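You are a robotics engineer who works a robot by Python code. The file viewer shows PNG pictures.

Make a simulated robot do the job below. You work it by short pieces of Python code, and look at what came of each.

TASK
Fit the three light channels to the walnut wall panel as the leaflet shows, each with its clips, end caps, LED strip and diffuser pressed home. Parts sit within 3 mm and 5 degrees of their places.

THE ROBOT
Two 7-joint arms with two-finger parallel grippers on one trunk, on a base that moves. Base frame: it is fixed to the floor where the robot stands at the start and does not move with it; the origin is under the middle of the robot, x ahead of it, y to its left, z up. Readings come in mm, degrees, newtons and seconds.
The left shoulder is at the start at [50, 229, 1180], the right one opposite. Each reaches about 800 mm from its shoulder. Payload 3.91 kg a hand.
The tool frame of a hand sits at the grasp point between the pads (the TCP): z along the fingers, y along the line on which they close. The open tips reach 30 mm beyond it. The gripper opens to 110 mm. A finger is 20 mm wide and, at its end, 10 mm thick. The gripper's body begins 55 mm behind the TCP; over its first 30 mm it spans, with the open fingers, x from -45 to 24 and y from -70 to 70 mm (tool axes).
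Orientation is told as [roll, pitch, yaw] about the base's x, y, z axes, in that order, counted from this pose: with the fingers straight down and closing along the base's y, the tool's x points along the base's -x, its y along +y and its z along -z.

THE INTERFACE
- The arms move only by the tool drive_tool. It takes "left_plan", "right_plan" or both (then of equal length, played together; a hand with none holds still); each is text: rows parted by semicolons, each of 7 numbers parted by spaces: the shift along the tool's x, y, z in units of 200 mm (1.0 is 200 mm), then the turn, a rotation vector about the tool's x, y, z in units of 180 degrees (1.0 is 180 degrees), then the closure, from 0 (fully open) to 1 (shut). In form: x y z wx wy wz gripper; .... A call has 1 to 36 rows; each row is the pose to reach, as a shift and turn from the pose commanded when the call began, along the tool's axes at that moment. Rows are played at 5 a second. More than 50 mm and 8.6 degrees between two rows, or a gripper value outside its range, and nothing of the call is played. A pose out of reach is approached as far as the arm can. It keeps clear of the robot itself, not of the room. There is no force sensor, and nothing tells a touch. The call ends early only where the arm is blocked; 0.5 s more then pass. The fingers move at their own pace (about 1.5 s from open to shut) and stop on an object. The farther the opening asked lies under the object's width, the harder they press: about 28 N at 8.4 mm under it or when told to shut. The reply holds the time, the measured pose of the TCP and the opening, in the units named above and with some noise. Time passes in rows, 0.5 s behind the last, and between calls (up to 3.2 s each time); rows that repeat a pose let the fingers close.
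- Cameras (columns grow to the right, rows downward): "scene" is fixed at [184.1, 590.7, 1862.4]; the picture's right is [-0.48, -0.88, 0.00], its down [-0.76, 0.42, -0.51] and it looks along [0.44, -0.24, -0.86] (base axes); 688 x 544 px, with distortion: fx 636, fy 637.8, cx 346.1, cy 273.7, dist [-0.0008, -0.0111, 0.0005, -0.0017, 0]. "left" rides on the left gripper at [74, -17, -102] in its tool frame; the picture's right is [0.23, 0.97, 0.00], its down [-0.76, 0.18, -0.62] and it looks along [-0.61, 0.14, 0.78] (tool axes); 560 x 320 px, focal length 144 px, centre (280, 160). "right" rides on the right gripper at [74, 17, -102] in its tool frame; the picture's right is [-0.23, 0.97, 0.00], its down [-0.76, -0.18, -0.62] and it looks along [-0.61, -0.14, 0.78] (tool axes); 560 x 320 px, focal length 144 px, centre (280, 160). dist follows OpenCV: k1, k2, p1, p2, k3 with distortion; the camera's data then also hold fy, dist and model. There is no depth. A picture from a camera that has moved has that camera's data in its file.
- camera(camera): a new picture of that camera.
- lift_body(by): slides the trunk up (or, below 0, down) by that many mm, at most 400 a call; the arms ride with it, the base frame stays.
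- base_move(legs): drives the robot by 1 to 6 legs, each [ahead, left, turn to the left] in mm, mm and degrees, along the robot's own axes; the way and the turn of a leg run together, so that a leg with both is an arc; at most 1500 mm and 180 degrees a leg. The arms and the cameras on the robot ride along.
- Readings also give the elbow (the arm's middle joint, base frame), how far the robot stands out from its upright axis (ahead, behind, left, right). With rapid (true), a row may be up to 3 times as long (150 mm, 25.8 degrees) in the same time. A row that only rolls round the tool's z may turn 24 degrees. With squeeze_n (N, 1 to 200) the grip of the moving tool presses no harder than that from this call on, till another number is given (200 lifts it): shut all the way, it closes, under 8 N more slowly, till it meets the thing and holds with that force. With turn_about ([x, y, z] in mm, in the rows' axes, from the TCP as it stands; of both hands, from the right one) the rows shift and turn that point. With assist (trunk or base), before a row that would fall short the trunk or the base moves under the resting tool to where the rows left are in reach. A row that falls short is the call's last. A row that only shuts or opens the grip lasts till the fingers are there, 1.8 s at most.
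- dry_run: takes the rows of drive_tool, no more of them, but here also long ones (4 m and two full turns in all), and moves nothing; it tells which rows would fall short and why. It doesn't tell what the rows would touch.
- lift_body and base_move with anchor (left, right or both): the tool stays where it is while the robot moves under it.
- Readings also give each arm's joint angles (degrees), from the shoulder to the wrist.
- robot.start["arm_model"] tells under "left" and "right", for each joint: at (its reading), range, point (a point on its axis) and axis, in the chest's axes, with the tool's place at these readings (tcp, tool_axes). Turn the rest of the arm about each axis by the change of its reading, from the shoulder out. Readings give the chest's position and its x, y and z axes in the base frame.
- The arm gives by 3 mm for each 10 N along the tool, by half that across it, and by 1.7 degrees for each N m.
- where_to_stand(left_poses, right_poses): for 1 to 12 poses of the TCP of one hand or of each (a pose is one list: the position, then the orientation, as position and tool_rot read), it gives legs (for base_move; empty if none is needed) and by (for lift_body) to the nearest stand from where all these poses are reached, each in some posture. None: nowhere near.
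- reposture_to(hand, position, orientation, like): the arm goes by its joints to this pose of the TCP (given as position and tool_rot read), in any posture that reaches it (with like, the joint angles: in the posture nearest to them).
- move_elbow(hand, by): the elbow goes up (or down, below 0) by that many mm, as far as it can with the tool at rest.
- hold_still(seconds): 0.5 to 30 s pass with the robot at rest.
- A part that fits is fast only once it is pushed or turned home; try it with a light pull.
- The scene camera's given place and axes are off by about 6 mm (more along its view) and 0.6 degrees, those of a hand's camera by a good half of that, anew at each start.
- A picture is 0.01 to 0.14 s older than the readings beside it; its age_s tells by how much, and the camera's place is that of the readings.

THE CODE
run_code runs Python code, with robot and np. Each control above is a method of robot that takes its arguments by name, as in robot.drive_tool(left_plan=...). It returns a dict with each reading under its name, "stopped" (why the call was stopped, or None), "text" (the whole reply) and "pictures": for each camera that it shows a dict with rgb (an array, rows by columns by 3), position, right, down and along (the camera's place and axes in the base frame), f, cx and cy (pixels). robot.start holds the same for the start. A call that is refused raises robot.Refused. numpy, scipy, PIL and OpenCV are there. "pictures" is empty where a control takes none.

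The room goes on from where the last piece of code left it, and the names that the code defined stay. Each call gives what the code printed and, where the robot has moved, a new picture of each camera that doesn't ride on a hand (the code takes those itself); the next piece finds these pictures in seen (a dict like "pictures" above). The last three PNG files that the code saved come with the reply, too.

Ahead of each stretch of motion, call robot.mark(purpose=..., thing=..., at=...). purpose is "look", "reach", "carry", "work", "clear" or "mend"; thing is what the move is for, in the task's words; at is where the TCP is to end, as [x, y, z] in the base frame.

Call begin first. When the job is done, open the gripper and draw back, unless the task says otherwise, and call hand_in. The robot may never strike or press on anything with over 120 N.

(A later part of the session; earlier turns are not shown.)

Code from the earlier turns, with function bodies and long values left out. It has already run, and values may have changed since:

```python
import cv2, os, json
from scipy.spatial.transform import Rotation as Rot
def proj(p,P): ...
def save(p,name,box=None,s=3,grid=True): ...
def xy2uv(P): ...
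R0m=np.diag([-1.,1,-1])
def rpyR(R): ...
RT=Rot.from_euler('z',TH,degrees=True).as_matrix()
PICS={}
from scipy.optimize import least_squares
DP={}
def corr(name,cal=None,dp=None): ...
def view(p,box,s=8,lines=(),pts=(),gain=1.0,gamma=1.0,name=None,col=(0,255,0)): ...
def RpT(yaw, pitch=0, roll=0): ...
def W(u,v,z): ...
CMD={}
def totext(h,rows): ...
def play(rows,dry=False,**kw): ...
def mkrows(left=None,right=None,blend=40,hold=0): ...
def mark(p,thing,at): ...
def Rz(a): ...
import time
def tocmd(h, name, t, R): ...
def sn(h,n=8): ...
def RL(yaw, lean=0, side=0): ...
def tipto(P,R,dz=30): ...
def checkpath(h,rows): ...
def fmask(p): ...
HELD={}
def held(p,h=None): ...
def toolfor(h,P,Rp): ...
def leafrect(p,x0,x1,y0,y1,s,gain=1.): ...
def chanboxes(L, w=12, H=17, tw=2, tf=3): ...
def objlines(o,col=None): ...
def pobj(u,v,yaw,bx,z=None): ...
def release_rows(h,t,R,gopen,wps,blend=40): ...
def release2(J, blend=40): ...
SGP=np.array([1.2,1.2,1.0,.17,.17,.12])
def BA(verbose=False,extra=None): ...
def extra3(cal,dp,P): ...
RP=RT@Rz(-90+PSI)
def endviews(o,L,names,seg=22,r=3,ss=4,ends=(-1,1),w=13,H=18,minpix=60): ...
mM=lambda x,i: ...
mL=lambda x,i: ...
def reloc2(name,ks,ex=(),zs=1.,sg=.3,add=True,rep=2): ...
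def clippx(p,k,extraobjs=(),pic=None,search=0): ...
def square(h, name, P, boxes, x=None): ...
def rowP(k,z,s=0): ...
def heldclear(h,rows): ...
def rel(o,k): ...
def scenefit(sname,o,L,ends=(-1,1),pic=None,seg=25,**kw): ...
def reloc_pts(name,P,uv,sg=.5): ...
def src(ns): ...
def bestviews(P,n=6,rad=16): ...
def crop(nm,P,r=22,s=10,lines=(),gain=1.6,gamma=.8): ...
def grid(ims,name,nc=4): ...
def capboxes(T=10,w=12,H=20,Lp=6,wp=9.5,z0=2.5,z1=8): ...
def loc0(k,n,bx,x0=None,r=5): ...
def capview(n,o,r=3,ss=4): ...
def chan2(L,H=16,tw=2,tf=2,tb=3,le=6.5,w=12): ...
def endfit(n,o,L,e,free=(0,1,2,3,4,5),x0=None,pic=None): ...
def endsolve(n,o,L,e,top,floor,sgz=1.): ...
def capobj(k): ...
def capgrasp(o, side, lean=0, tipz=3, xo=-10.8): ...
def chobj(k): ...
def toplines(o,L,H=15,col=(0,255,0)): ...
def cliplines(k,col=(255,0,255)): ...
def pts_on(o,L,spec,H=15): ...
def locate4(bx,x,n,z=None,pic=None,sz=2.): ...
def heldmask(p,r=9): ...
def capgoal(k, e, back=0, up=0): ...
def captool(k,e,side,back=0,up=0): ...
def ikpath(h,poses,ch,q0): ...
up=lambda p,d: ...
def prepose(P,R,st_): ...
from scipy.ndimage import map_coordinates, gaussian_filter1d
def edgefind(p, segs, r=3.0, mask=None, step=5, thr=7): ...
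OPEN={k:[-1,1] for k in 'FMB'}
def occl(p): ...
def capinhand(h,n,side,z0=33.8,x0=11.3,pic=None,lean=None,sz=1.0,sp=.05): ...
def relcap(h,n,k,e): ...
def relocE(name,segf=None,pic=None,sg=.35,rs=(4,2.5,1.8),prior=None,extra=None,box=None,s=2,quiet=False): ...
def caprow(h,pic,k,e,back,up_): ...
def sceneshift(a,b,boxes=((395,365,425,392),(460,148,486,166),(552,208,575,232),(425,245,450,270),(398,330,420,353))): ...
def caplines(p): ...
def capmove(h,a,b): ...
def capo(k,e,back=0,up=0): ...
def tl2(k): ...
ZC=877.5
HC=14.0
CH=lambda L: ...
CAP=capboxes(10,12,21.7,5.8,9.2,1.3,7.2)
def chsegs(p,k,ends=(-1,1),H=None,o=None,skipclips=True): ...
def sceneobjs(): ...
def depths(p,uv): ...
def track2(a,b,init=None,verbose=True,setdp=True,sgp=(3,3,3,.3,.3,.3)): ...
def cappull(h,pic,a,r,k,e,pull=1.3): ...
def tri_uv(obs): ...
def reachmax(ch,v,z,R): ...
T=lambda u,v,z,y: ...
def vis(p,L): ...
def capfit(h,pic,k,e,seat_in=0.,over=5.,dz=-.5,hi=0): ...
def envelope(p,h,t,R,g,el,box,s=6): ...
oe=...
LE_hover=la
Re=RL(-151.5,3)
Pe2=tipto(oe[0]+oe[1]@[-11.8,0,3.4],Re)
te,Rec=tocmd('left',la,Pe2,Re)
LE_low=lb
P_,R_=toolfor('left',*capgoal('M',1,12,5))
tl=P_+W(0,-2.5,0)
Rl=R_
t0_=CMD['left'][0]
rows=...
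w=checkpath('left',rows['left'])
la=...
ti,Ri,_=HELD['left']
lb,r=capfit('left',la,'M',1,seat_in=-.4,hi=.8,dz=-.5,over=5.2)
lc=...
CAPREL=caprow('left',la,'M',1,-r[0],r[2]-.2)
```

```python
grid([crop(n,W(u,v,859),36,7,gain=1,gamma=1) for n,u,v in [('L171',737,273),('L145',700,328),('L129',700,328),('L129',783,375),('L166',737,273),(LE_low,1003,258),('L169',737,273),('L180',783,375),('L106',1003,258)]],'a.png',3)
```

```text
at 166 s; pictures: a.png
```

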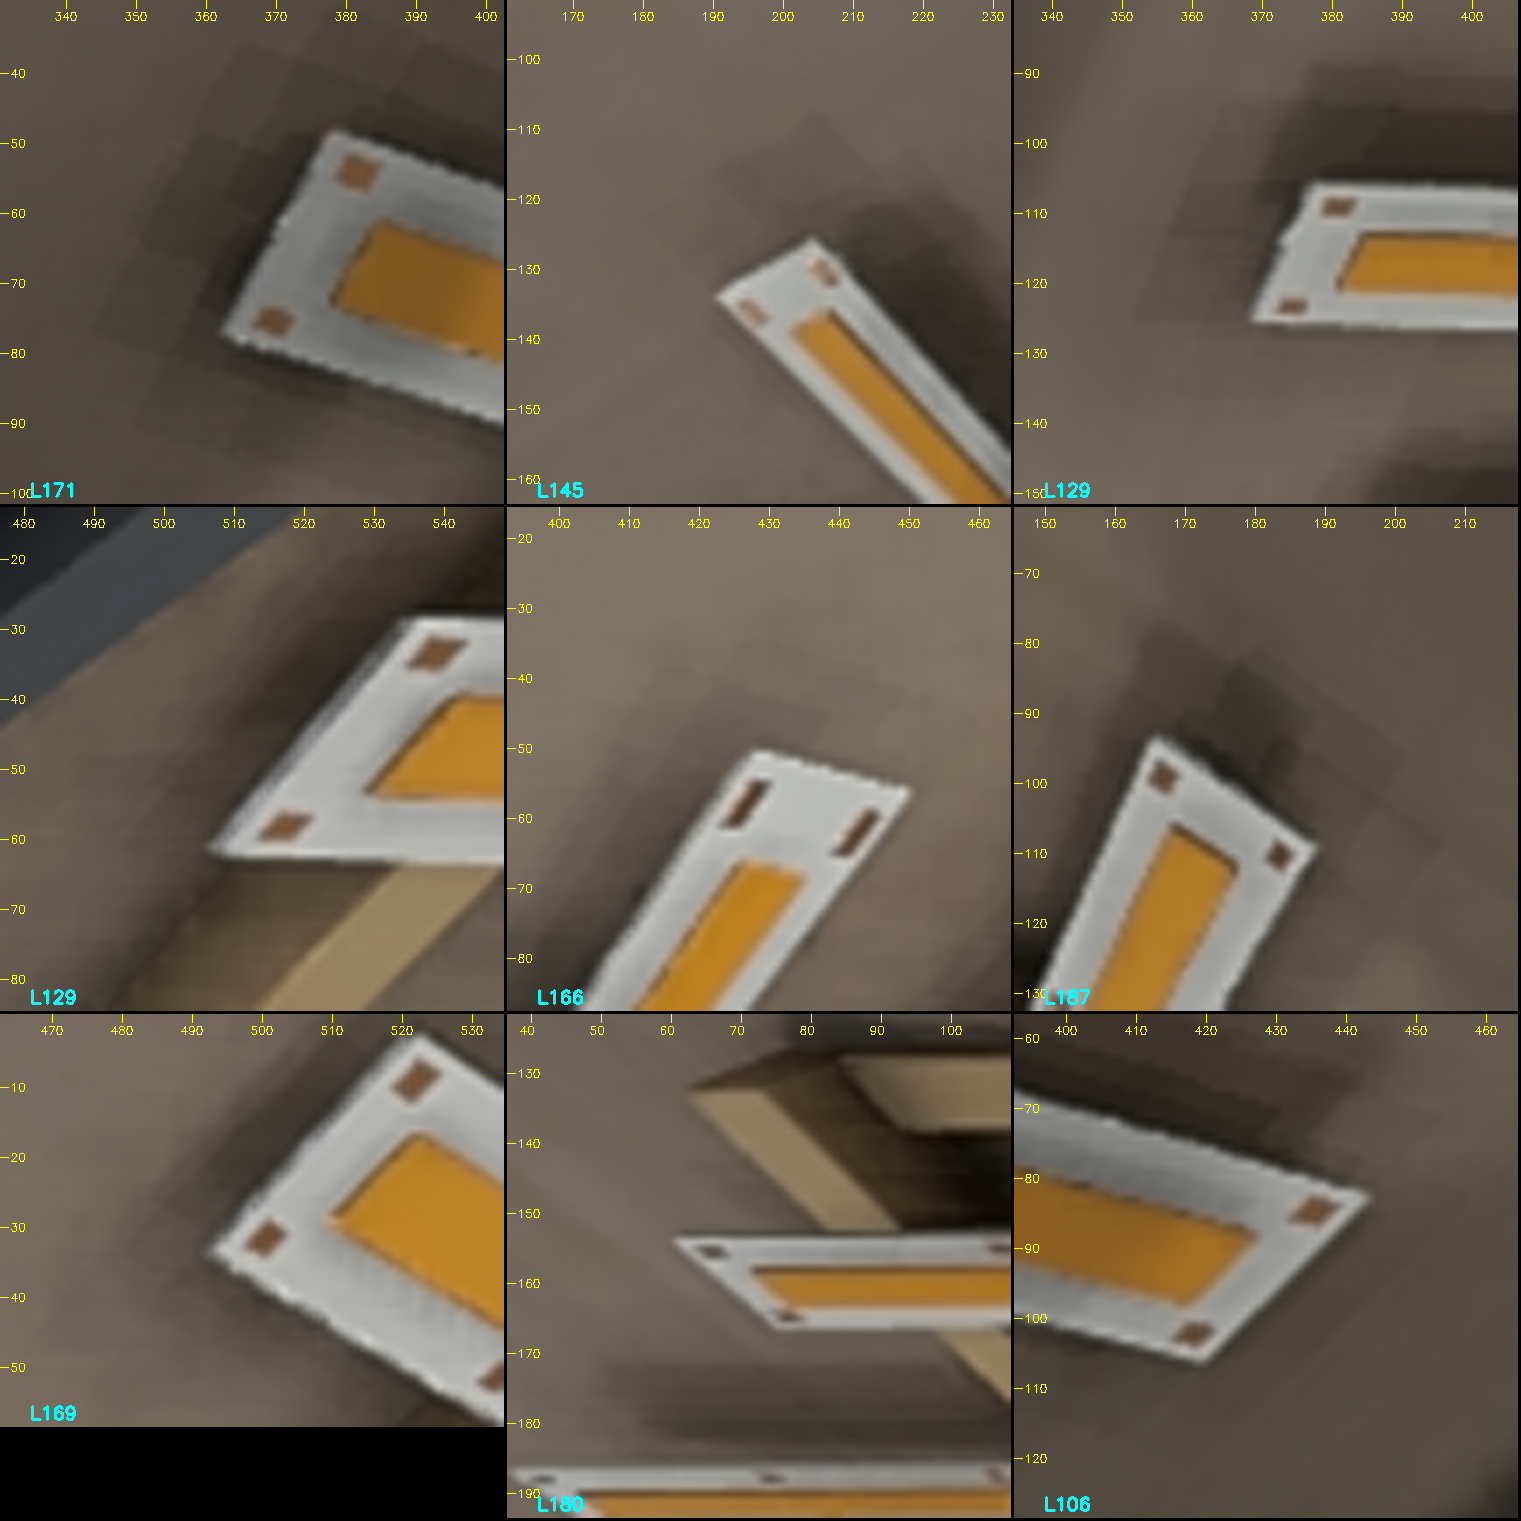

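```python
SX={'M':[876,369,-3,187.],'B':[873,317,-3,347.],'F':[870,265,-3,267.]}; SZ=[860.3,18.]
def stripobj(k,x=None,zw=None):
    x=SX[k] if x is None else x; z,w=SZ if zw is None else zw
    return (W(x[0],x[1],z),RT@Rz(x[2]),[((-x[3]/2,-w/2,-1.5),(x[3]/2,w/2,0),1)])
def rectsegs(o,tag,m=2.):
    lo,hi,_=o[2][0]; P=lambda x,y:o[0]+o[1]@[x,y,hi[2]]; S=[]
    for s in(-1,1):
        S.append((P(lo[0]+m,s*hi[1]),P(hi[0]-m,s*hi[1]),o[1]@[0,-s,0],tag+'w%d'%s))
        ys=np.linspace(lo[1]+m,hi[1]-m,3); xe=hi[0] if s>0 else lo[0]
        for a,b in zip(ys[:-1],ys[1:]): S.append((P(xe,a),P(xe,b),o[1]@[-s,0,0],tag+'e%d'%s))
    return S
SP=[LE_hover,LE_low,'L178','L180','L163','L166','L170','L171','L139','L145','L129','L116','L118','L104','L106','S148','S136']
SP=[n for n in SP if n in PICS]; scs=[n for n in PICS if n[0]=='S' and n[1:].isdigit() and int(n[1:])>170]; print(scs)
SP=[n for n in SP if n!='S148']
def stripfit(r,pics=SP):
    OB=[]
    for n in pics:
        p=corr(n); m=None
        if p['cam']!='scene':
            m=cv2.dilate(fmask(p),np.ones((7,7),np.uint8))
        for k in SX:
            o=stripobj(k); E=edgefind(p,rectsegs(o,k),r,m,step=9,thr=14)
            for P,N,Q,tag in E:
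                l=o[1].T@(P-o[0]); OB.append((n,k,l[0]/(SX[k][3]/2),l[1]/(SZ[1]/2),N,Q,tag))
    hp=[n for n in pics if n[0]!='S']; ks=list(SX); G={}
    for o_ in OB: G.setdefault((o_[0],o_[1]),[]).append(o_)
    G={kk:(np.array([[a[2],a[3]] for a in v]),np.array([a[4] for a in v]),np.array([a[5] for a in v]),np.array([1/np.sqrt(max(1,[b[6] for b in v].count(a[6])/3)) for a in v])) for kk,v in G.items()}
    def f(x):
        res=[]; cams={n:corr(n,None,x[15+6*hp.index(n):21+6*hp.index(n)]) if n in hp else corr(n) for n in pics}
        for (n,k),(ab,N,Q,w) in G.items():
            i=ks.index(k); o=stripobj(k,x[4*i:4*i+4],x[12:14]); P=o[0]+np.c_[ab[:,0]*x[4*i+3]/2,ab[:,1]*x[13]/2,0*ab[:,0]]@o[1].T
            res.append((((proj(cams[n],P)-Q)*N).sum(1)-x[14])/.3*w)
        return np.concatenate(res+[x[15:]/np.tile(SGP,len(hp)),[(x[14]-.3)/.1]])
    x0=np.r_[np.concatenate([SX[k] for k in ks]),SZ,.3,np.concatenate([DP.get(n,np.zeros(6)) for n in hp])]
    s=least_squares(f,x0,loss='soft_l1',max_nfev=8); x=s.x
    for i,k in enumerate(ks): SX[k]=list(x[4*i:4*i+4])
    SZ[:]=x[12:14]
    for i,n in enumerate(hp): DP[n]=x[15+6*i:21+6*i]
    print({k:np.round(v,2).tolist() for k,v in SX.items()},np.round(SZ,2),round(x[14],2),'med res',np.median(np.abs(s.fun)).round(2),len(OB))
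t0=time.time()
for r_ in(5,3,2): stripfit(r_)
print(time.time()-t0,{n:np.round(xy2uv(DP[n][:3]),1).tolist() for n in SP if n in DP})
Lst=sum([objlines(stripobj(k)) for k in SX],[])
grid([view(corr(LE_hover),(0,0,220,215),4,Lst),view(corr('L178'),(40,100,320,215),4,Lst)],'a.png',2)
```

```text
['S172', 'S174', 'S179', 'S184', 'S186']
{'M': [875.82, 369.39, -3.27, 186.95], 'B': [872.95, 318.11, -3.27, 346.99], 'F': [869.53, 266.55, -3.35, 266.81]} [860.98  17.96] 0.22 med res 0.63 1384
{'M': [874.7, 370.47, -3.68, 186.66], 'B': [872.45, 318.9, -3.42, 346.94], 'F': [868.68, 267.11, -3.44, 266.17]} [861.44  18.17] 0.21 med res 0.25 1534
{'M': [873.85, 371.29, -3.54, 185.78], 'B': [870.97, 319.55, -3.41, 345.77], 'F': [867.84, 267.63, -3.41, 265.69]} [861.33  18.15] 0.26 med res 0.19 1566
20.355128049850464 {'L185': [1.1, 0.2, -0.5], 'L187': [0.6, -0.1, 0.3], 'L178': [0.0, 0.3, -0.5], 'L180': [0.1, 0.8, -0.7], 'L163': [-1.5, -0.3, -0.3], 'L166': [-1.4, -0.9, -0.5], 'L170': [0.1, 0.4, -0.2], 'L171': [-0.3, 0.6, -0.4], 'L139': [-1.6, 1.0, -1.3], 'L145': [-1.8, -0.2, -0.4], 'L129': [-0.2, 0.2, -0.8], 'L116': [0.2, 0.2, -0.1], 'L118': [-0.0, -0.6, 0.2], 'L104': [-0.3, 0.9, -0.8], 'L106': [-0.6, 1.3, -0.8]}
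at 166 s; pictures: none, as the robot has not moved
```

```python
SP2=SP+['S172','S174']
for r_ in(2,2,1.8): stripfit(r_,SP2)
Lst=sum([objlines(stripobj(k)) for k in SX],[])
grid([view(corr(LE_hover),(0,0,220,215),4,Lst),view(corr('S174'),(145,235,300,395),6,Lst)],'a.png',2)
```

```text
{'M': [873.17, 371.52, -3.49, 185.5], 'B': [870.28, 319.8, -3.41, 345.25], 'F': [867.12, 268.0, -3.42, 265.32]} [861.87  18.17] 0.21 med res 0.16 1931
{'M': [873.17, 371.52, -3.48, 185.48], 'B': [870.28, 319.8, -3.41, 345.24], 'F': [867.12, 268.0, -3.42, 265.31]} [861.87  18.16] 0.21 med res 0.16 1934
{'M': [873.16, 371.52, -3.48, 185.49], 'B': [870.28, 319.8, -3.41, 345.23], 'F': [867.12, 268.0, -3.42, 265.31]} [861.87  18.16] 0.21 med res 0.16 1936
at 166 s; pictures: a.png
```

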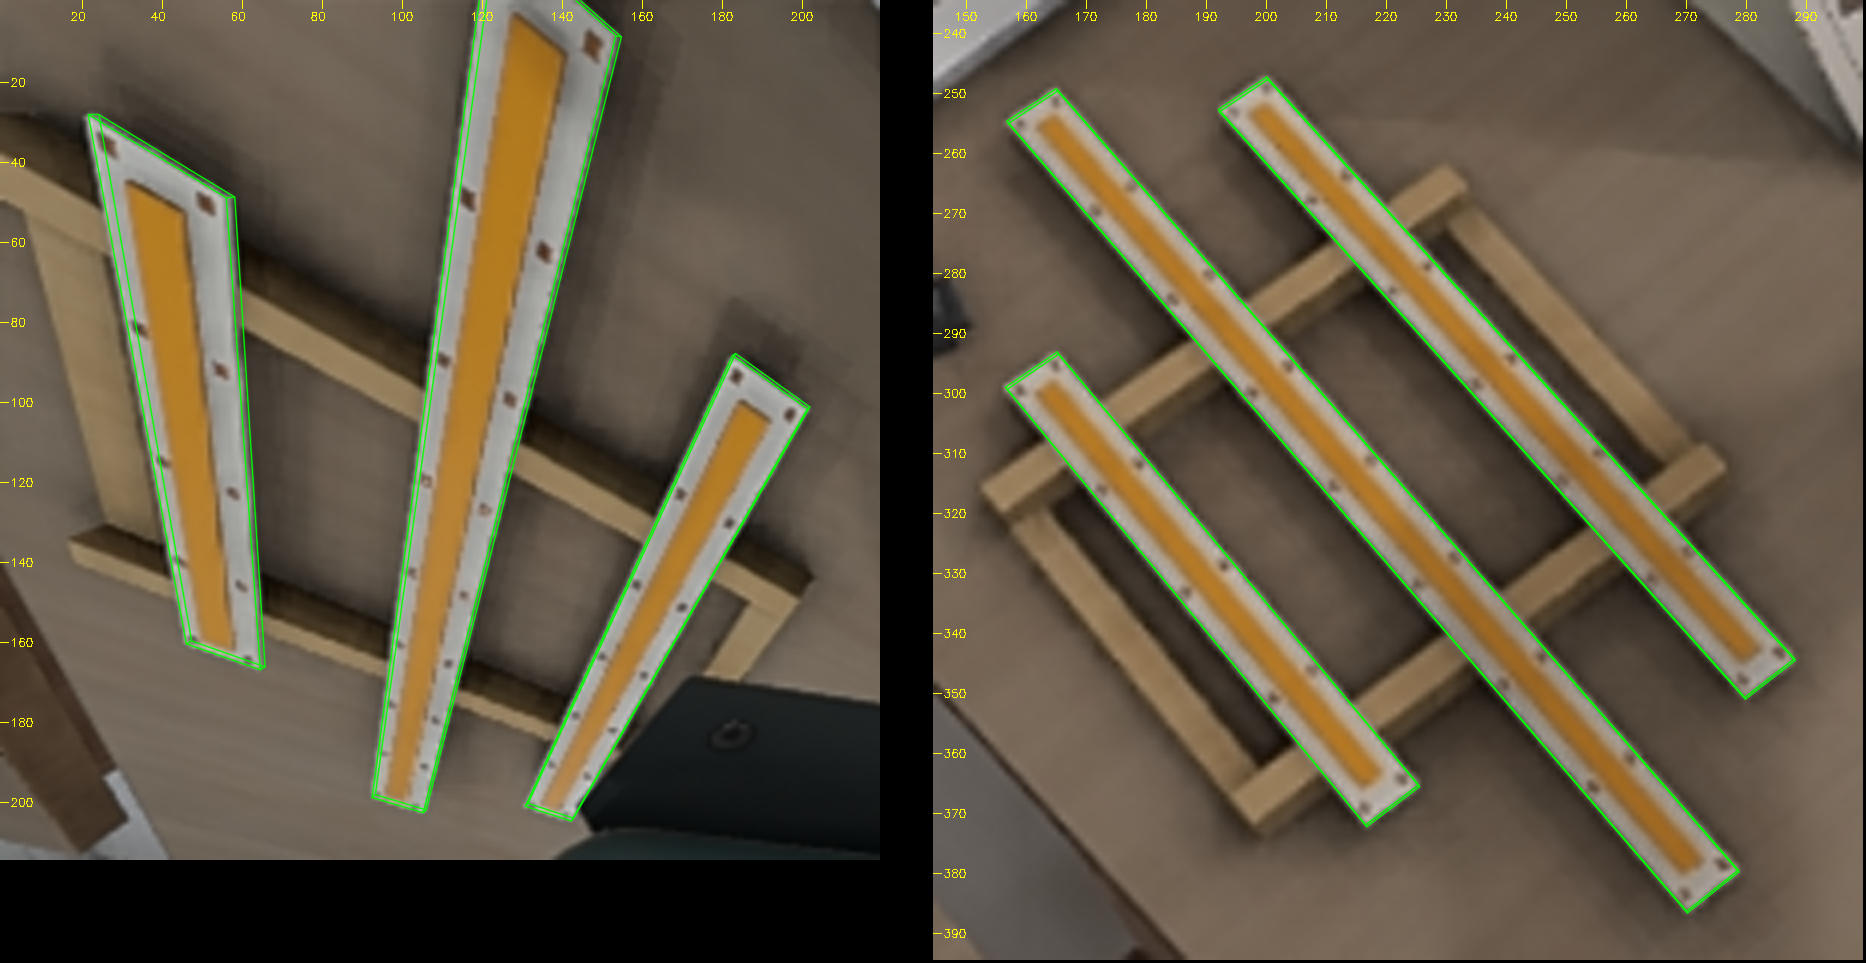

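```python
def rectO(p,o,x0,x1,y0,y1,z=0,s=4):
    xs=np.arange(x0,x1,1/s); ys=np.arange(y1,y0,-1/s); Y,X=np.meshgrid(ys,xs,indexing='ij'); P=o[0]+np.stack([X,Y,0*X+z],-1)@o[1].T
    uv=proj(p,P).astype(np.float32); im=cv2.remap(p['rgb'].astype(np.float32),uv[...,0],uv[...,1],cv2.INTER_CUBIC)
    ok=((P-p['position'])@p['along']>30)
    if p['cam']!='scene': ok&=cv2.remap(1-fmask(p).astype(np.float32),uv[...,0],uv[...,1],cv2.INTER_LINEAR)>.99
    return im*ok[...,None],ok,xs,ys
def padfind(p,o,L,guess=None):
    im,ok,xs,ys=rectO(p,o,-L/2,L/2,-9,9,0,4); out=[]
    for s in(-1,1):
        m=np.abs(ys-s*6.6)<.9; b=im[m][...,2].mean(0); good=cv2.erode(ok[m].all(0).astype(np.uint8)[None],np.ones((1,33),np.uint8))[0]>0
        from scipy.ndimage import median_filter
        bg=median_filter(b,61); d=gaussian_filter1d(1-b/np.maximum(bg,1),2)*good
        for i in range(10,len(d)-10):
            if d[i]>.12 and d[i]==d[max(0,i-30):i+30].max():
                j=slice(max(0,i-16),i+17); w=np.clip(d[j]-.4*d[i],0,None); out.append((s,float(xs[j]@w/w.sum()),float(d[i])))
    return out
for k in SX:
    print(k); A=[]
    for n in [LE_hover,LE_low,'L178','L180','L163','L166','L170','L171','L116','L104']:
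        o=padfind(corr(n),stripobj(k),SX[k][3]); A+=[x for s,x,d in o]
    A=np.sort(A); cl=np.split(A,np.nonzero(np.diff(A)>3)[0]+1); print([(round(float(np.median(c)),1),len(c),round(float(np.std(c)),1)) for c in cl if len(c)>1])
```

```text
M
[(-88.6, 14, 0.2), (-44.7, 14, 0.2), (-0.2, 12, 0.4), (44.1, 11, 0.2), (88.4, 2, 0.0)]
B
[(-168.3, 6, 0.3), (-126.6, 14, 0.2), (-84.6, 15, 0.3), (-42.3, 13, 0.6), (-0.4, 12, 0.5), (41.8, 9, 0.3), (84.0, 7, 0.2), (126.2, 7, 0.3), (168.7, 3, 0.2)]
F
[(-128.5, 14, 0.3), (-85.7, 13, 0.6), (-43.0, 13, 0.6), (-0.0, 13, 0.7), (42.9, 13, 0.8), (85.6, 10, 0.3), (128.4, 10, 0.2)]
at 166 s; pictures: none, as the robot has not moved
```

```python
PADS={'M':44.3,'B':42.1,'F':42.85}; SLEFT=['B','M','F']
def stripgrasp(o,depth=3.0):
    return o[0]+[0,0,-.8-depth+30],RpT(rpyR(RT.T@o[1]@R0m)[2])
def stripsegs(p): return sum([rectsegs(stripobj(k),k) for k in SLEFT],[])
def tostrip(k,rel_,gopen=40,via=()):
    Ps,Rs=stripgrasp(stripobj(k)); tl,Rl=rel_[:2]
    wl=[(tl+[0,0,45],Rl,gopen,22)]+list(via)+[(Ps+W(-14,-24,60),Rs,30),(Ps+[0,0,24],Rs,30,22)]
    return Ps,wl
Ps,wl=tostrip('B',CAPREL,via=[(W(755,110,960),RpT(-32),32)])
rows=release2({'left':(CAPREL[0],CAPREL[1],40,wl)},blend=40); w=checkpath('left',rows['left']); print(len(rows['left']))
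if w['leaf']>30:
    mark('reach','long LED strip',Ps+[0,0,24]); play(rows); HELD['left']=None; OPEN['M']=[]
    la=sn('left'); sc=sn('scene'); relocE(la,stripsegs,pic='a.png',box=(100,0,480,200),s=4,rs=(5,2.5,1.8),prior=SGP*np.array([2,2,1.5,1,1,2]))
    print([(s,round(x,2)) for s,x,d in padfind(corr(la),stripobj('B'),345)])
    save(corr(sc),'s.png',(310,150,560,370),6)
```

```text
left path clearance {'leaf': 80, 'wall': 211, 'low': 33} ik err 0.0 q end [  81.  130. -103.  104.   91.  -70.   41.]
20
left at [870.6 319.6 910. ] [ 0.2  0.3 -3.4] meas-cmd [ 0.3 -0.2 -2.1] [0.2 0.3 0. ] gap 30.7 q [82.0, 130.2, -102.6, 103.8, 90.7, -70.9, 40.5] t 170.4
{"left joints allow a turn about the tool's z of": [210.0, -130.0]}
bias left [ 0.19 -0.62 -2.16] [ 0.22  0.25 -0.02]
L191 tool [868.33 319.69 909.83] [ 0.17  0.25 -3.32] dp [-2.14  0.51 -0.08 -0.03 -0.02  0.11  0.21] {'Bw-1': (21, -0.07), 'Bw1': (37, -0.09), 'Fw-1': (34, -0.07), 'Fw1': (23, -0.04), 'Me-1': (4, -0.05), 'Mw-1': (20, 0.11), 'Mw1': (22, 0.16)}
[(-1, -84.44), (-1, -42.26), (-1, -0.16), (-1, 42.31), (1, -84.41), (1, -42.21), (1, -0.02), (1, 41.74)]
at 170 s; pictures: scene, a.png, s.png
```

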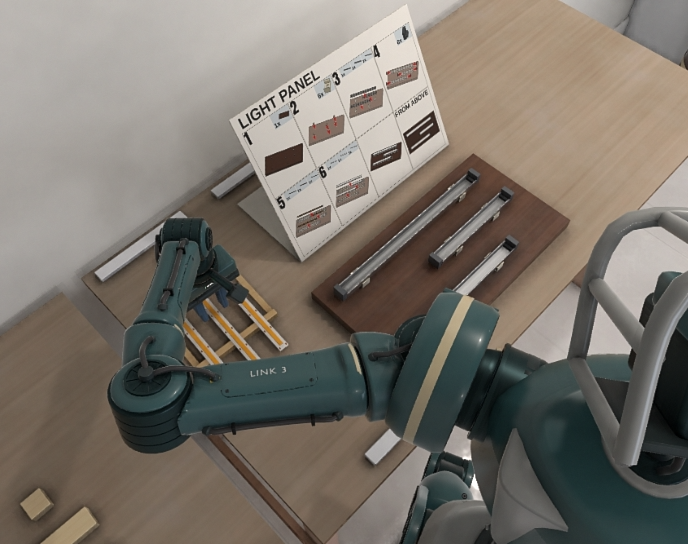

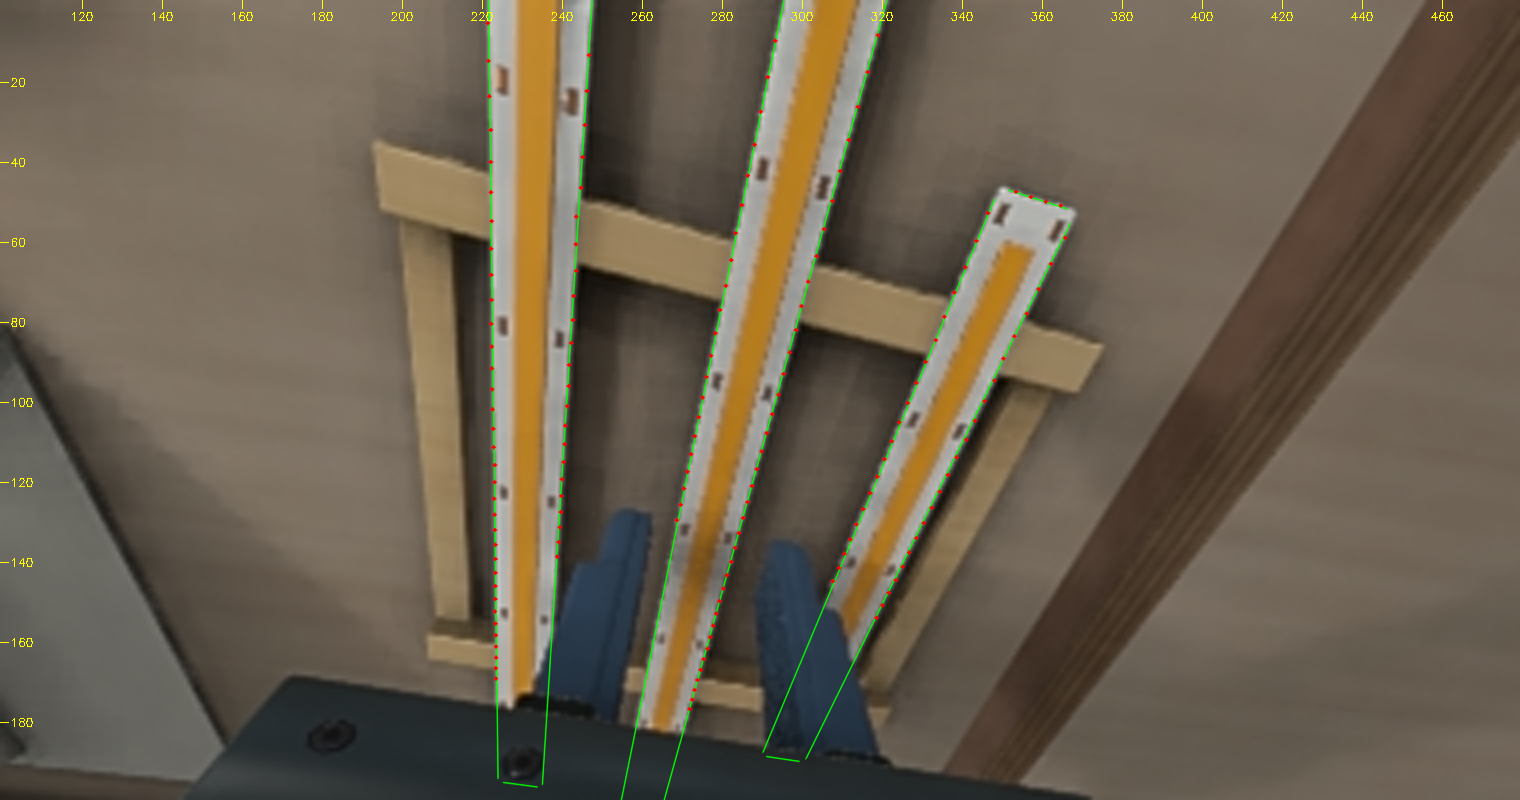

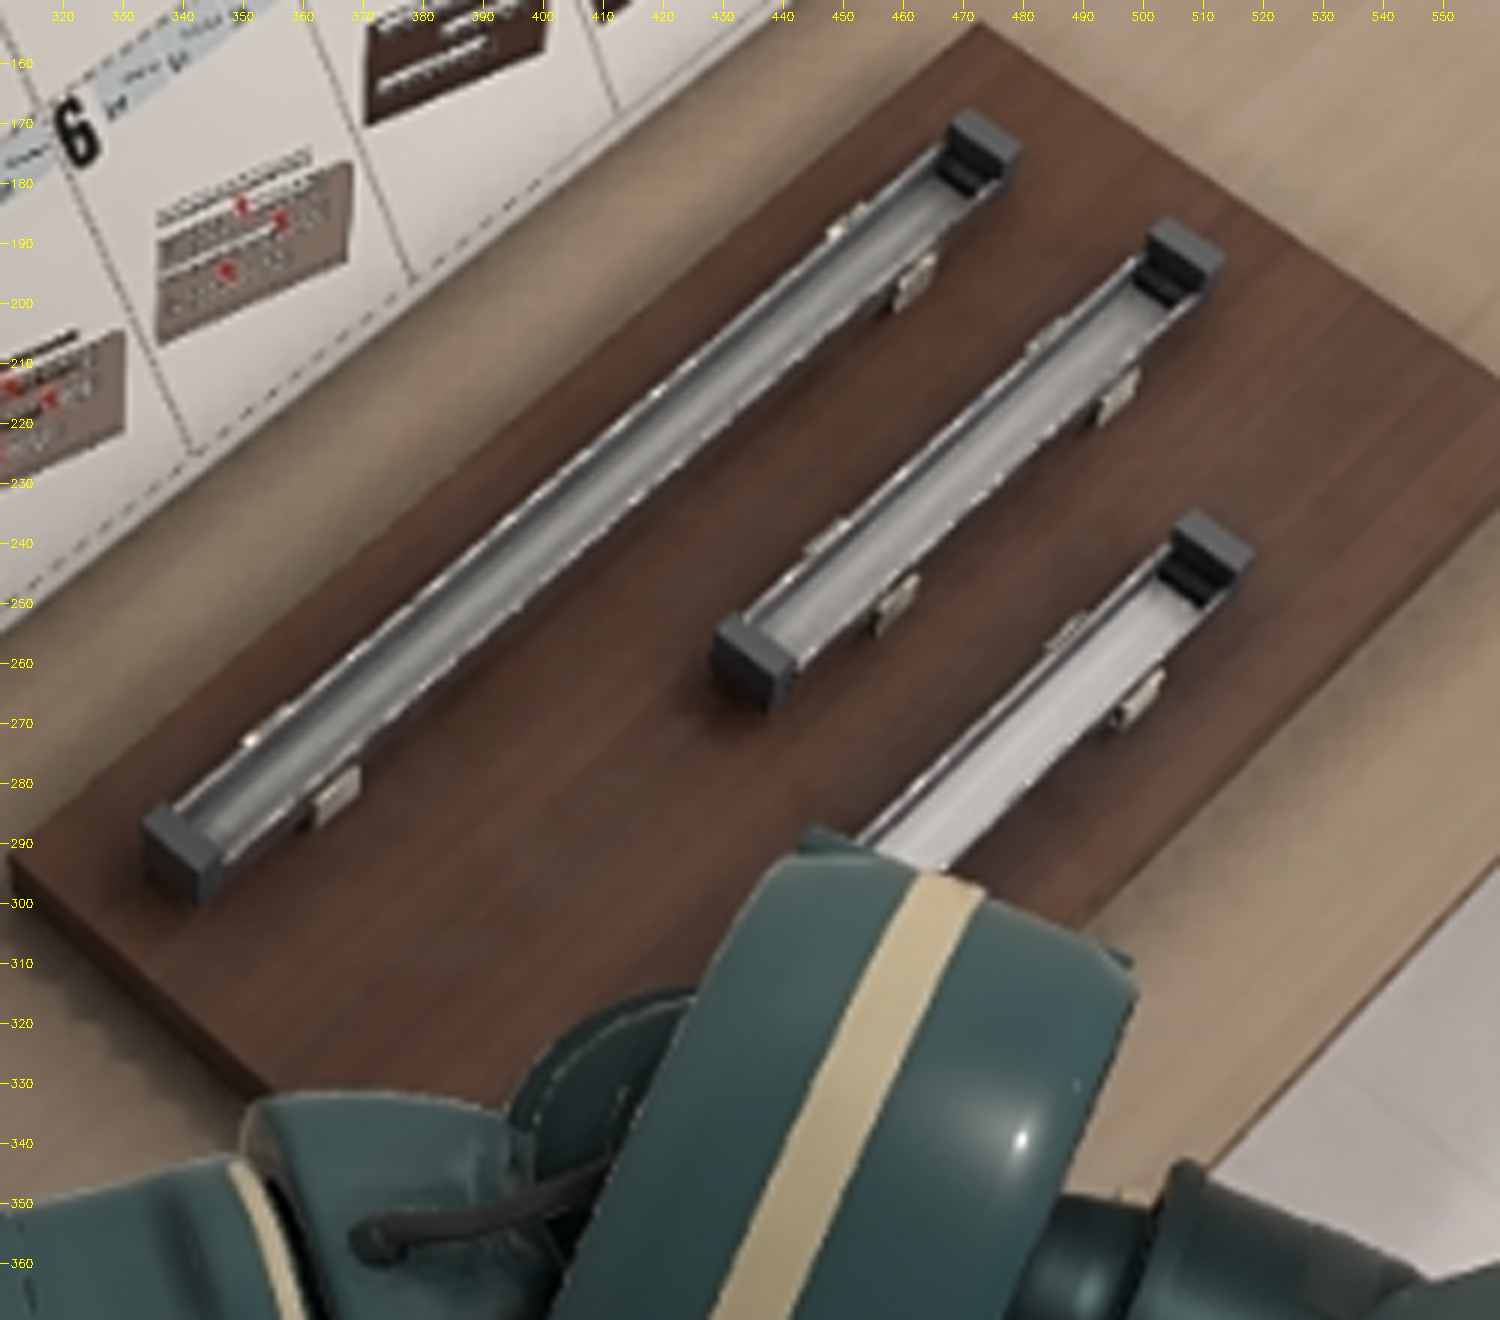

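```python
def padpts(p,o,k):
    out=[]
    for s,x,d in padfind(p,o,SX[k][3]):
        n=np.round(x/PADS[k])
        if abs(x-n*PADS[k])<5: out.append((np.array([n*PADS[k],s*6.6,0]),proj(p,o[0]+o[1]@[x,s*6.6,0])))
    return out
def stripinhand(n,k,h='left',sz=.5,sp=.15,pic=None):
    p=corr(n); t,R=p['tool']; ti,Ri,bx=HELD[h]; x=np.zeros(6)
    mo=lambda x:(t+R@(ti+x[:3]),R@Rot.from_rotvec(np.radians(x[3:])).as_matrix()@Ri,bx)
    for r_ in(3,2,1.6):
        o=mo(x); E=edgefind(p,rectsegs(o,k),r_,cv2.dilate(fmask(p),np.ones((3,3),np.uint8)),step=4,thr=10); Pl=np.array([o[1].T@(e[0]-o[0]) for e in E]); N=np.array([e[1] for e in E]); Q=np.array([e[2] for e in E])
        pp=padpts(p,o,k); Pp=np.array([a for a,b in pp]); Qp=np.array([b for a,b in pp])
        def f(x):
            o=mo(x); d=proj(p,o[0]+Pp@o[1].T)-Qp; tt=proj(p,o[0]+(Pp+[1,0,0])@o[1].T)-proj(p,o[0]+Pp@o[1].T); tt/=np.linalg.norm(tt,axis=1)[:,None]
            return np.r_[(((proj(p,o[0]+Pl@o[1].T)-Q)*N).sum(1)-.21)/.4,(d*tt).sum(1)/.25,x/[3,1,sz,.5,sp,.5]]
        s=least_squares(f,x,loss='soft_l1'); x=s.x
    HELD[h]=(ti+x[:3],Rot.from_rotvec(np.radians(x[3:])).as_matrix()@Ri,bx)
    print('strip in hand',HELD[h][0].round(2),'rot',np.degrees(Rot.from_matrix(HELD[h][1]@R0m.T).as_rotvec()).round(2),'chg',x.round(2),'n',len(E),len(pp),'med',np.median(np.abs(s.fun[:-6])).round(2))
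    if pic: view(p,(220,0,350,200),5,[(a,b) for a,b in seglines(mo(x),p)],name=pic)
def seglines(o,p,n=12):
    L=[]
    for a,b in objlines(o):
        for i in range(n):
            A,B=a+(b-a)*i/n,a+(b-a)*(i+1)/n
            if min((A-p['position'])@p['along'],(B-p['position'])@p['along'])>25: L.append((A,B))
    return L
def stripgrab(k,pic):
    Ps,Rs=stripgrasp(stripobj(k)); ts,Rc=tocmd('left',pic,Ps,Rs); mark('reach',{'B':'long','M':'short','F':'medium'}[k]+' LED strip',Ps)
    rows=mkrows(left=[(ts+[0,0,12],Rc,30,14),(ts,Rc,30,10)],blend=5); rows['left']+=[(ts,Rc,9)]; play(rows)
    b=sn('left'); DP[b]=DP[pic].copy(); SLEFT.remove(k); o=stripobj(k)
    if SLEFT: relocE(b,stripsegs,prior=SGP*np.array([2,2,1.5,1,1,2]))
    t,R=corr(b)['tool']; HELD['left']=(R.T@(o[0]-t),R.T@o[1],o[2]); print('pre',HELD['left'][0].round(2)); stripinhand(b,k,pic='c.png'); return b
lb=stripgrab('B',la)
```

```text
left at [872.5 320.3 889.8] [-0.2 -0.2 -3.5] meas-cmd [ 0.3  0.4 -0.5] [-0.  0.  0.] gap 17.1 q [83.1, 129.2, -106.2, 102.6, 89.6, -67.7, 40.3] t 171.8
{"left joints allow a turn about the tool's z of": [210.0, -130.0]}
bias left [ 0.24  0.02 -0.69] [-0.05  0.08  0.01]
L193 tool [869.7  319.95 888.51] [-0.28 -0.19 -3.42] dp [-2.77  0.02 -1.11 -0.05 -0.02  0.08  0.26] {'Fw-1': (29, -0.08), 'Fw1': (29, -0.06), 'Me-1': (4, -0.06), 'Mw-1': (20, 0.1), 'Mw1': (27, 0.11)}
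pre [-0.49  0.01 26.64]
strip in hand [-0.11 -0.18 26.58] rot [-0.22  0.17  0.11] chg [ 0.38 -0.2  -0.06  0.06 -0.02  0.12] n 51 5 med 0.18
at 172 s; pictures: scene, c.png
```

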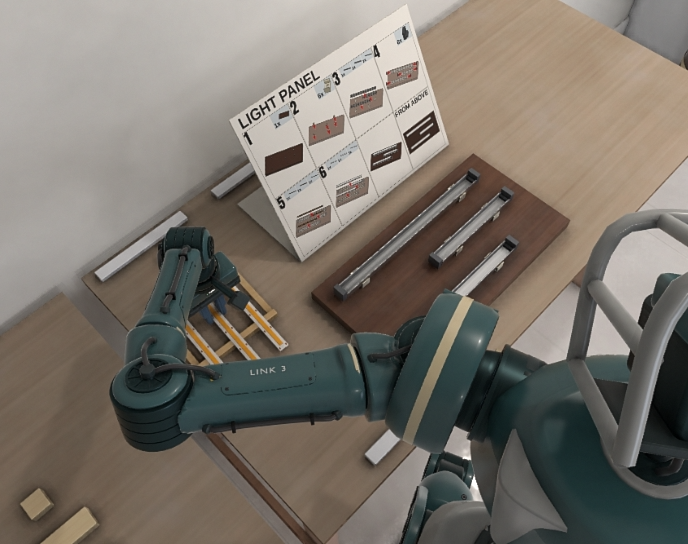

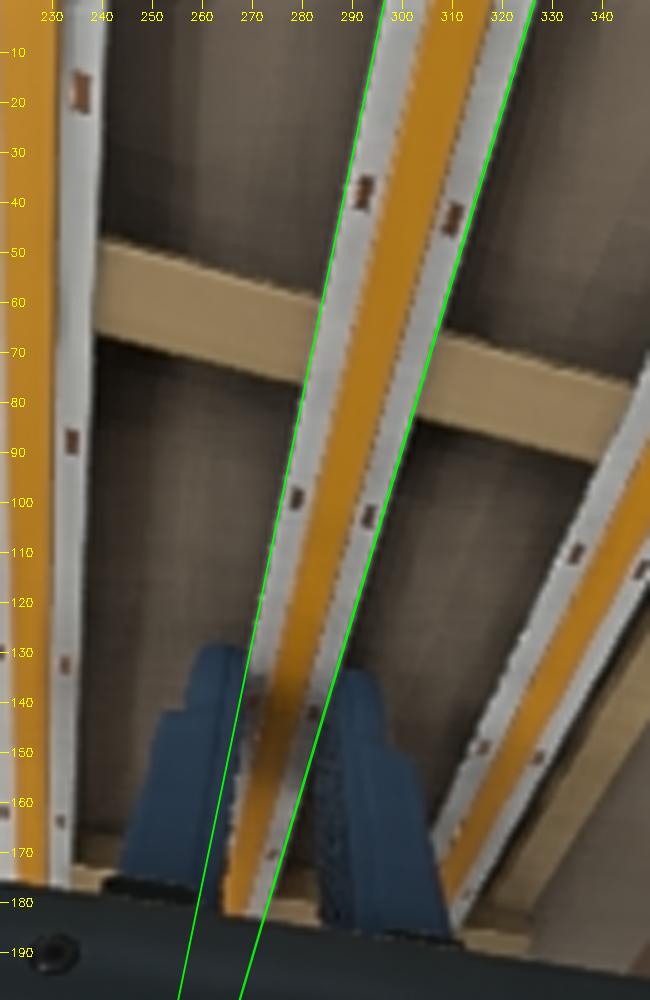

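```python
ZW=ZC+HC
def stripgoal(k,tipclear): return rowP(k,ZW+tipclear+30-HELD['left'][0][2]),RP
def stripcarry(k,via,off=W(.3,-1,0)):
    P_,Rl=toolfor('left',*stripgoal(k,6)); tl=P_+off; t0_=CMD['left'][0]
    rows=mkrows(left=[(t0_+[0,0,24],None,None,12),(t0_+W(-25,0,54),RpT(-9),None,30)]+via+[(tl+W(0,14,20),Rl,None,40),(tl,Rl,None,10)],blend=35)
    w=checkpath('left',rows['left']); heldclear('left',rows['left']); return rows,tl
rows,tl=stripcarry('B',[(W(745,290,946),RpT(-52),None),(W(730,140,947),RpT(-83),None)])
ti,Ri,bx=HELD['left']
for t,R,g in rows['left']: print(np.round(xy2uv(t)),round(rpyR(RT.T@R)[2]),[np.round(xy2uv(t+R@(ti+Ri@[e*172.6,0,0]))).tolist() for e in(-1,1)])
r_=robot.dry_run(left_plan=totext('left',rows['left'])); print(r_['text'])
```

```text
left path clearance {'leaf': 106, 'wall': 209, 'low': 19} ik err 0.0 q end [ 58.  74. -64. 108.  81. -88.  14.]
held part: leaflet 27, max u 1045
[872. 320. 897.] -4 [[700.0, 330.0, 870.0], [1045.0, 309.0, 870.0]]
[872. 320. 908.] -4 [[700.0, 330.0, 881.0], [1044.0, 309.0, 882.0]]
[863. 320. 925.] -6 [[691.0, 337.0, 899.0], [1035.0, 303.0, 899.0]]
[843. 318. 942.] -10 [[673.0, 349.0, 916.0], [1013.0, 287.0, 915.0]]
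[826. 314. 945.] -18 [[662.0, 367.0, 919.0], [990.0, 260.0, 918.0]]
[808. 308. 945.] -26 [[652.0, 383.0, 919.0], [963.0, 233.0, 918.0]]
[790. 303. 945.] -33 [[645.0, 398.0, 919.0], [934.0, 208.0, 918.0]]
[772. 297. 946.] -41 [[641.0, 410.0, 919.0], [902.0, 184.0, 918.0]]
[758. 289. 946.] -48 [[643.0, 418.0, 920.0], [872.0, 159.0, 919.0]]
[744. 269. 946.] -56 [[648.0, 412.0, 920.0], [840.0, 126.0, 919.0]]
[739. 233. 946.] -64 [[663.0, 388.0, 920.0], [815.0, 78.0, 919.0]]
[736. 197. 947.] -71 [[681.0, 360.0, 921.0], [791.0, 33.0, 920.0]]
[732. 160. 947.] -79 [[699.0, 329.0, 921.0], [765.0, -10.0, 920.0]]
[731. 122. 947.] -84 [[712.0, 294.0, 921.0], [749.0, -49.0, 920.0]]
[732.  84. 947.] -85 [[717.0, 256.0, 921.0], [746.0, -88.0, 920.0]]
[733.  46. 947.] -86 [[723.0, 218.0, 921.0], [743.0, -126.0, 920.0]]
[734.   8. 947.] -88 [[728.0, 180.0, 921.0], [740.0, -165.0, 921.0]]
[736. -29. 945.] -89 [[734.0, 143.0, 919.0], [737.0, -202.0, 919.0]]
[736. -36. 939.] -89 [[734.0, 136.0, 912.0], [737.0, -209.0, 912.0]]
[736. -41. 931.] -89 [[734.0, 131.0, 904.0], [737.0, -214.0, 904.0]]
[736. -44. 927.] -89 [[734.0, 128.0, 901.0], [737.0, -217.0, 901.0]]
every row is in reach
at 172 s; pictures: scene
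```

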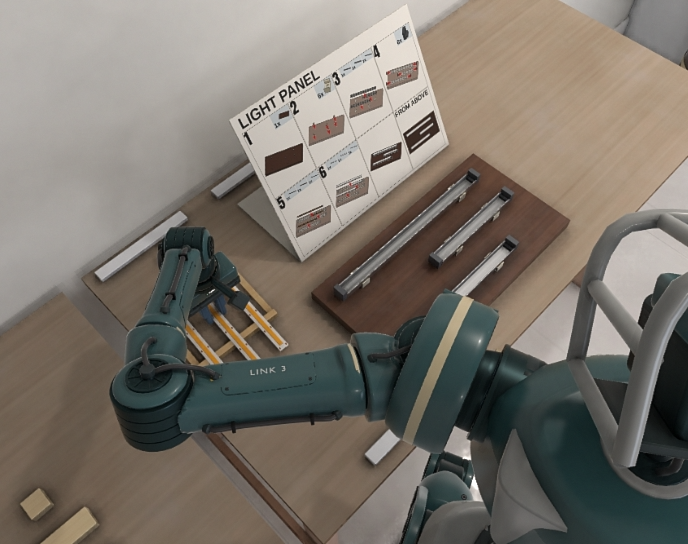

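```python
rows,tl=stripcarry('B',[(W(735,312,946),RpT(-54),None),(W(728,140,947),RpT(-84),None)])
mark('carry','long LED strip',tl); play(rows); la=sn('left'); sc=sn('scene')
stripinhand(la,'B',sz=.2)
relocE(la,pic='a.png',box=(60,0,460,200),s=4,prior=SGP*np.array([2,2,1,1,1,2]))
def relstrip(n,k,h='left'):
    o=held(corr(n),h); d=RP.T@(o[0]-rowP(k,ZW)); e=np.degrees(Rot.from_matrix(RP.T@o[1]).as_rotvec()); return 'part: right %.2f far %.2f above wall top %.2f rot %s'%(*d,e.round(2))
print(relstrip(la,'B'))
s_=corr(sc); oh=held(corr(la)); Lc=sum([objlines(capo(k,e),(255,0,0)) for k in 'FMB' for e in(-1,1)],[])
grid([view(s_,b,14,Lc+objlines(oh)) for b in [(328,268,373,303),(445,160,490,195),(420,240,465,275)]]+[view(s_,b,14) for b in [(328,268,373,303),(445,160,490,195),(420,240,465,275)]],'b.png',3)
```

```text
left path clearance {'leaf': 106, 'wall': 209, 'low': 19} ik err 0.0 q end [ 50.  72. -53. 108.  79. -91.  13.]
held part: leaflet 45, max u 1045
left at [735.8 -44.1 927.2] [ -0.3  -0.2 -89.4] meas-cmd [ 0.1 -0.2 -0.3] [-0.   0.1 -0.1] gap 17.1 q [78.2, 74.9, -87.8, 107.2, 84.5, -81.9, 14.2] t 176.3
{"left joints allow a turn about the tool's z of": [180.0, -150.0]}
bias left [ 0.17 -0.58 -0.72] [ 0.05  0.11 -0.04]
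strip in hand [-0.03  0.23 26.53] rot [-0.31  0.18 -0.2 ] chg [ 0.08  0.41 -0.05 -0.09  0.01 -0.31] n 46 5 med 0.46
L194 tool [735.53 -44.51 927.4 ] [ -0.42  -0.07 -89.15] dp [-0.31 -0.    0.62  0.06  0.09  0.17  0.31] {'Fw-1': (23, -0.08), 'Fw1': (22, -0.06), 'Mw-1': (9, 0.07), 'Mw1': (8, 0.01)}
part: right 1.45 far 0.46 above wall top 9.37 rot [-0.11  0.11  0.45]
at 176 s; pictures: scene, a.png, b.png
```

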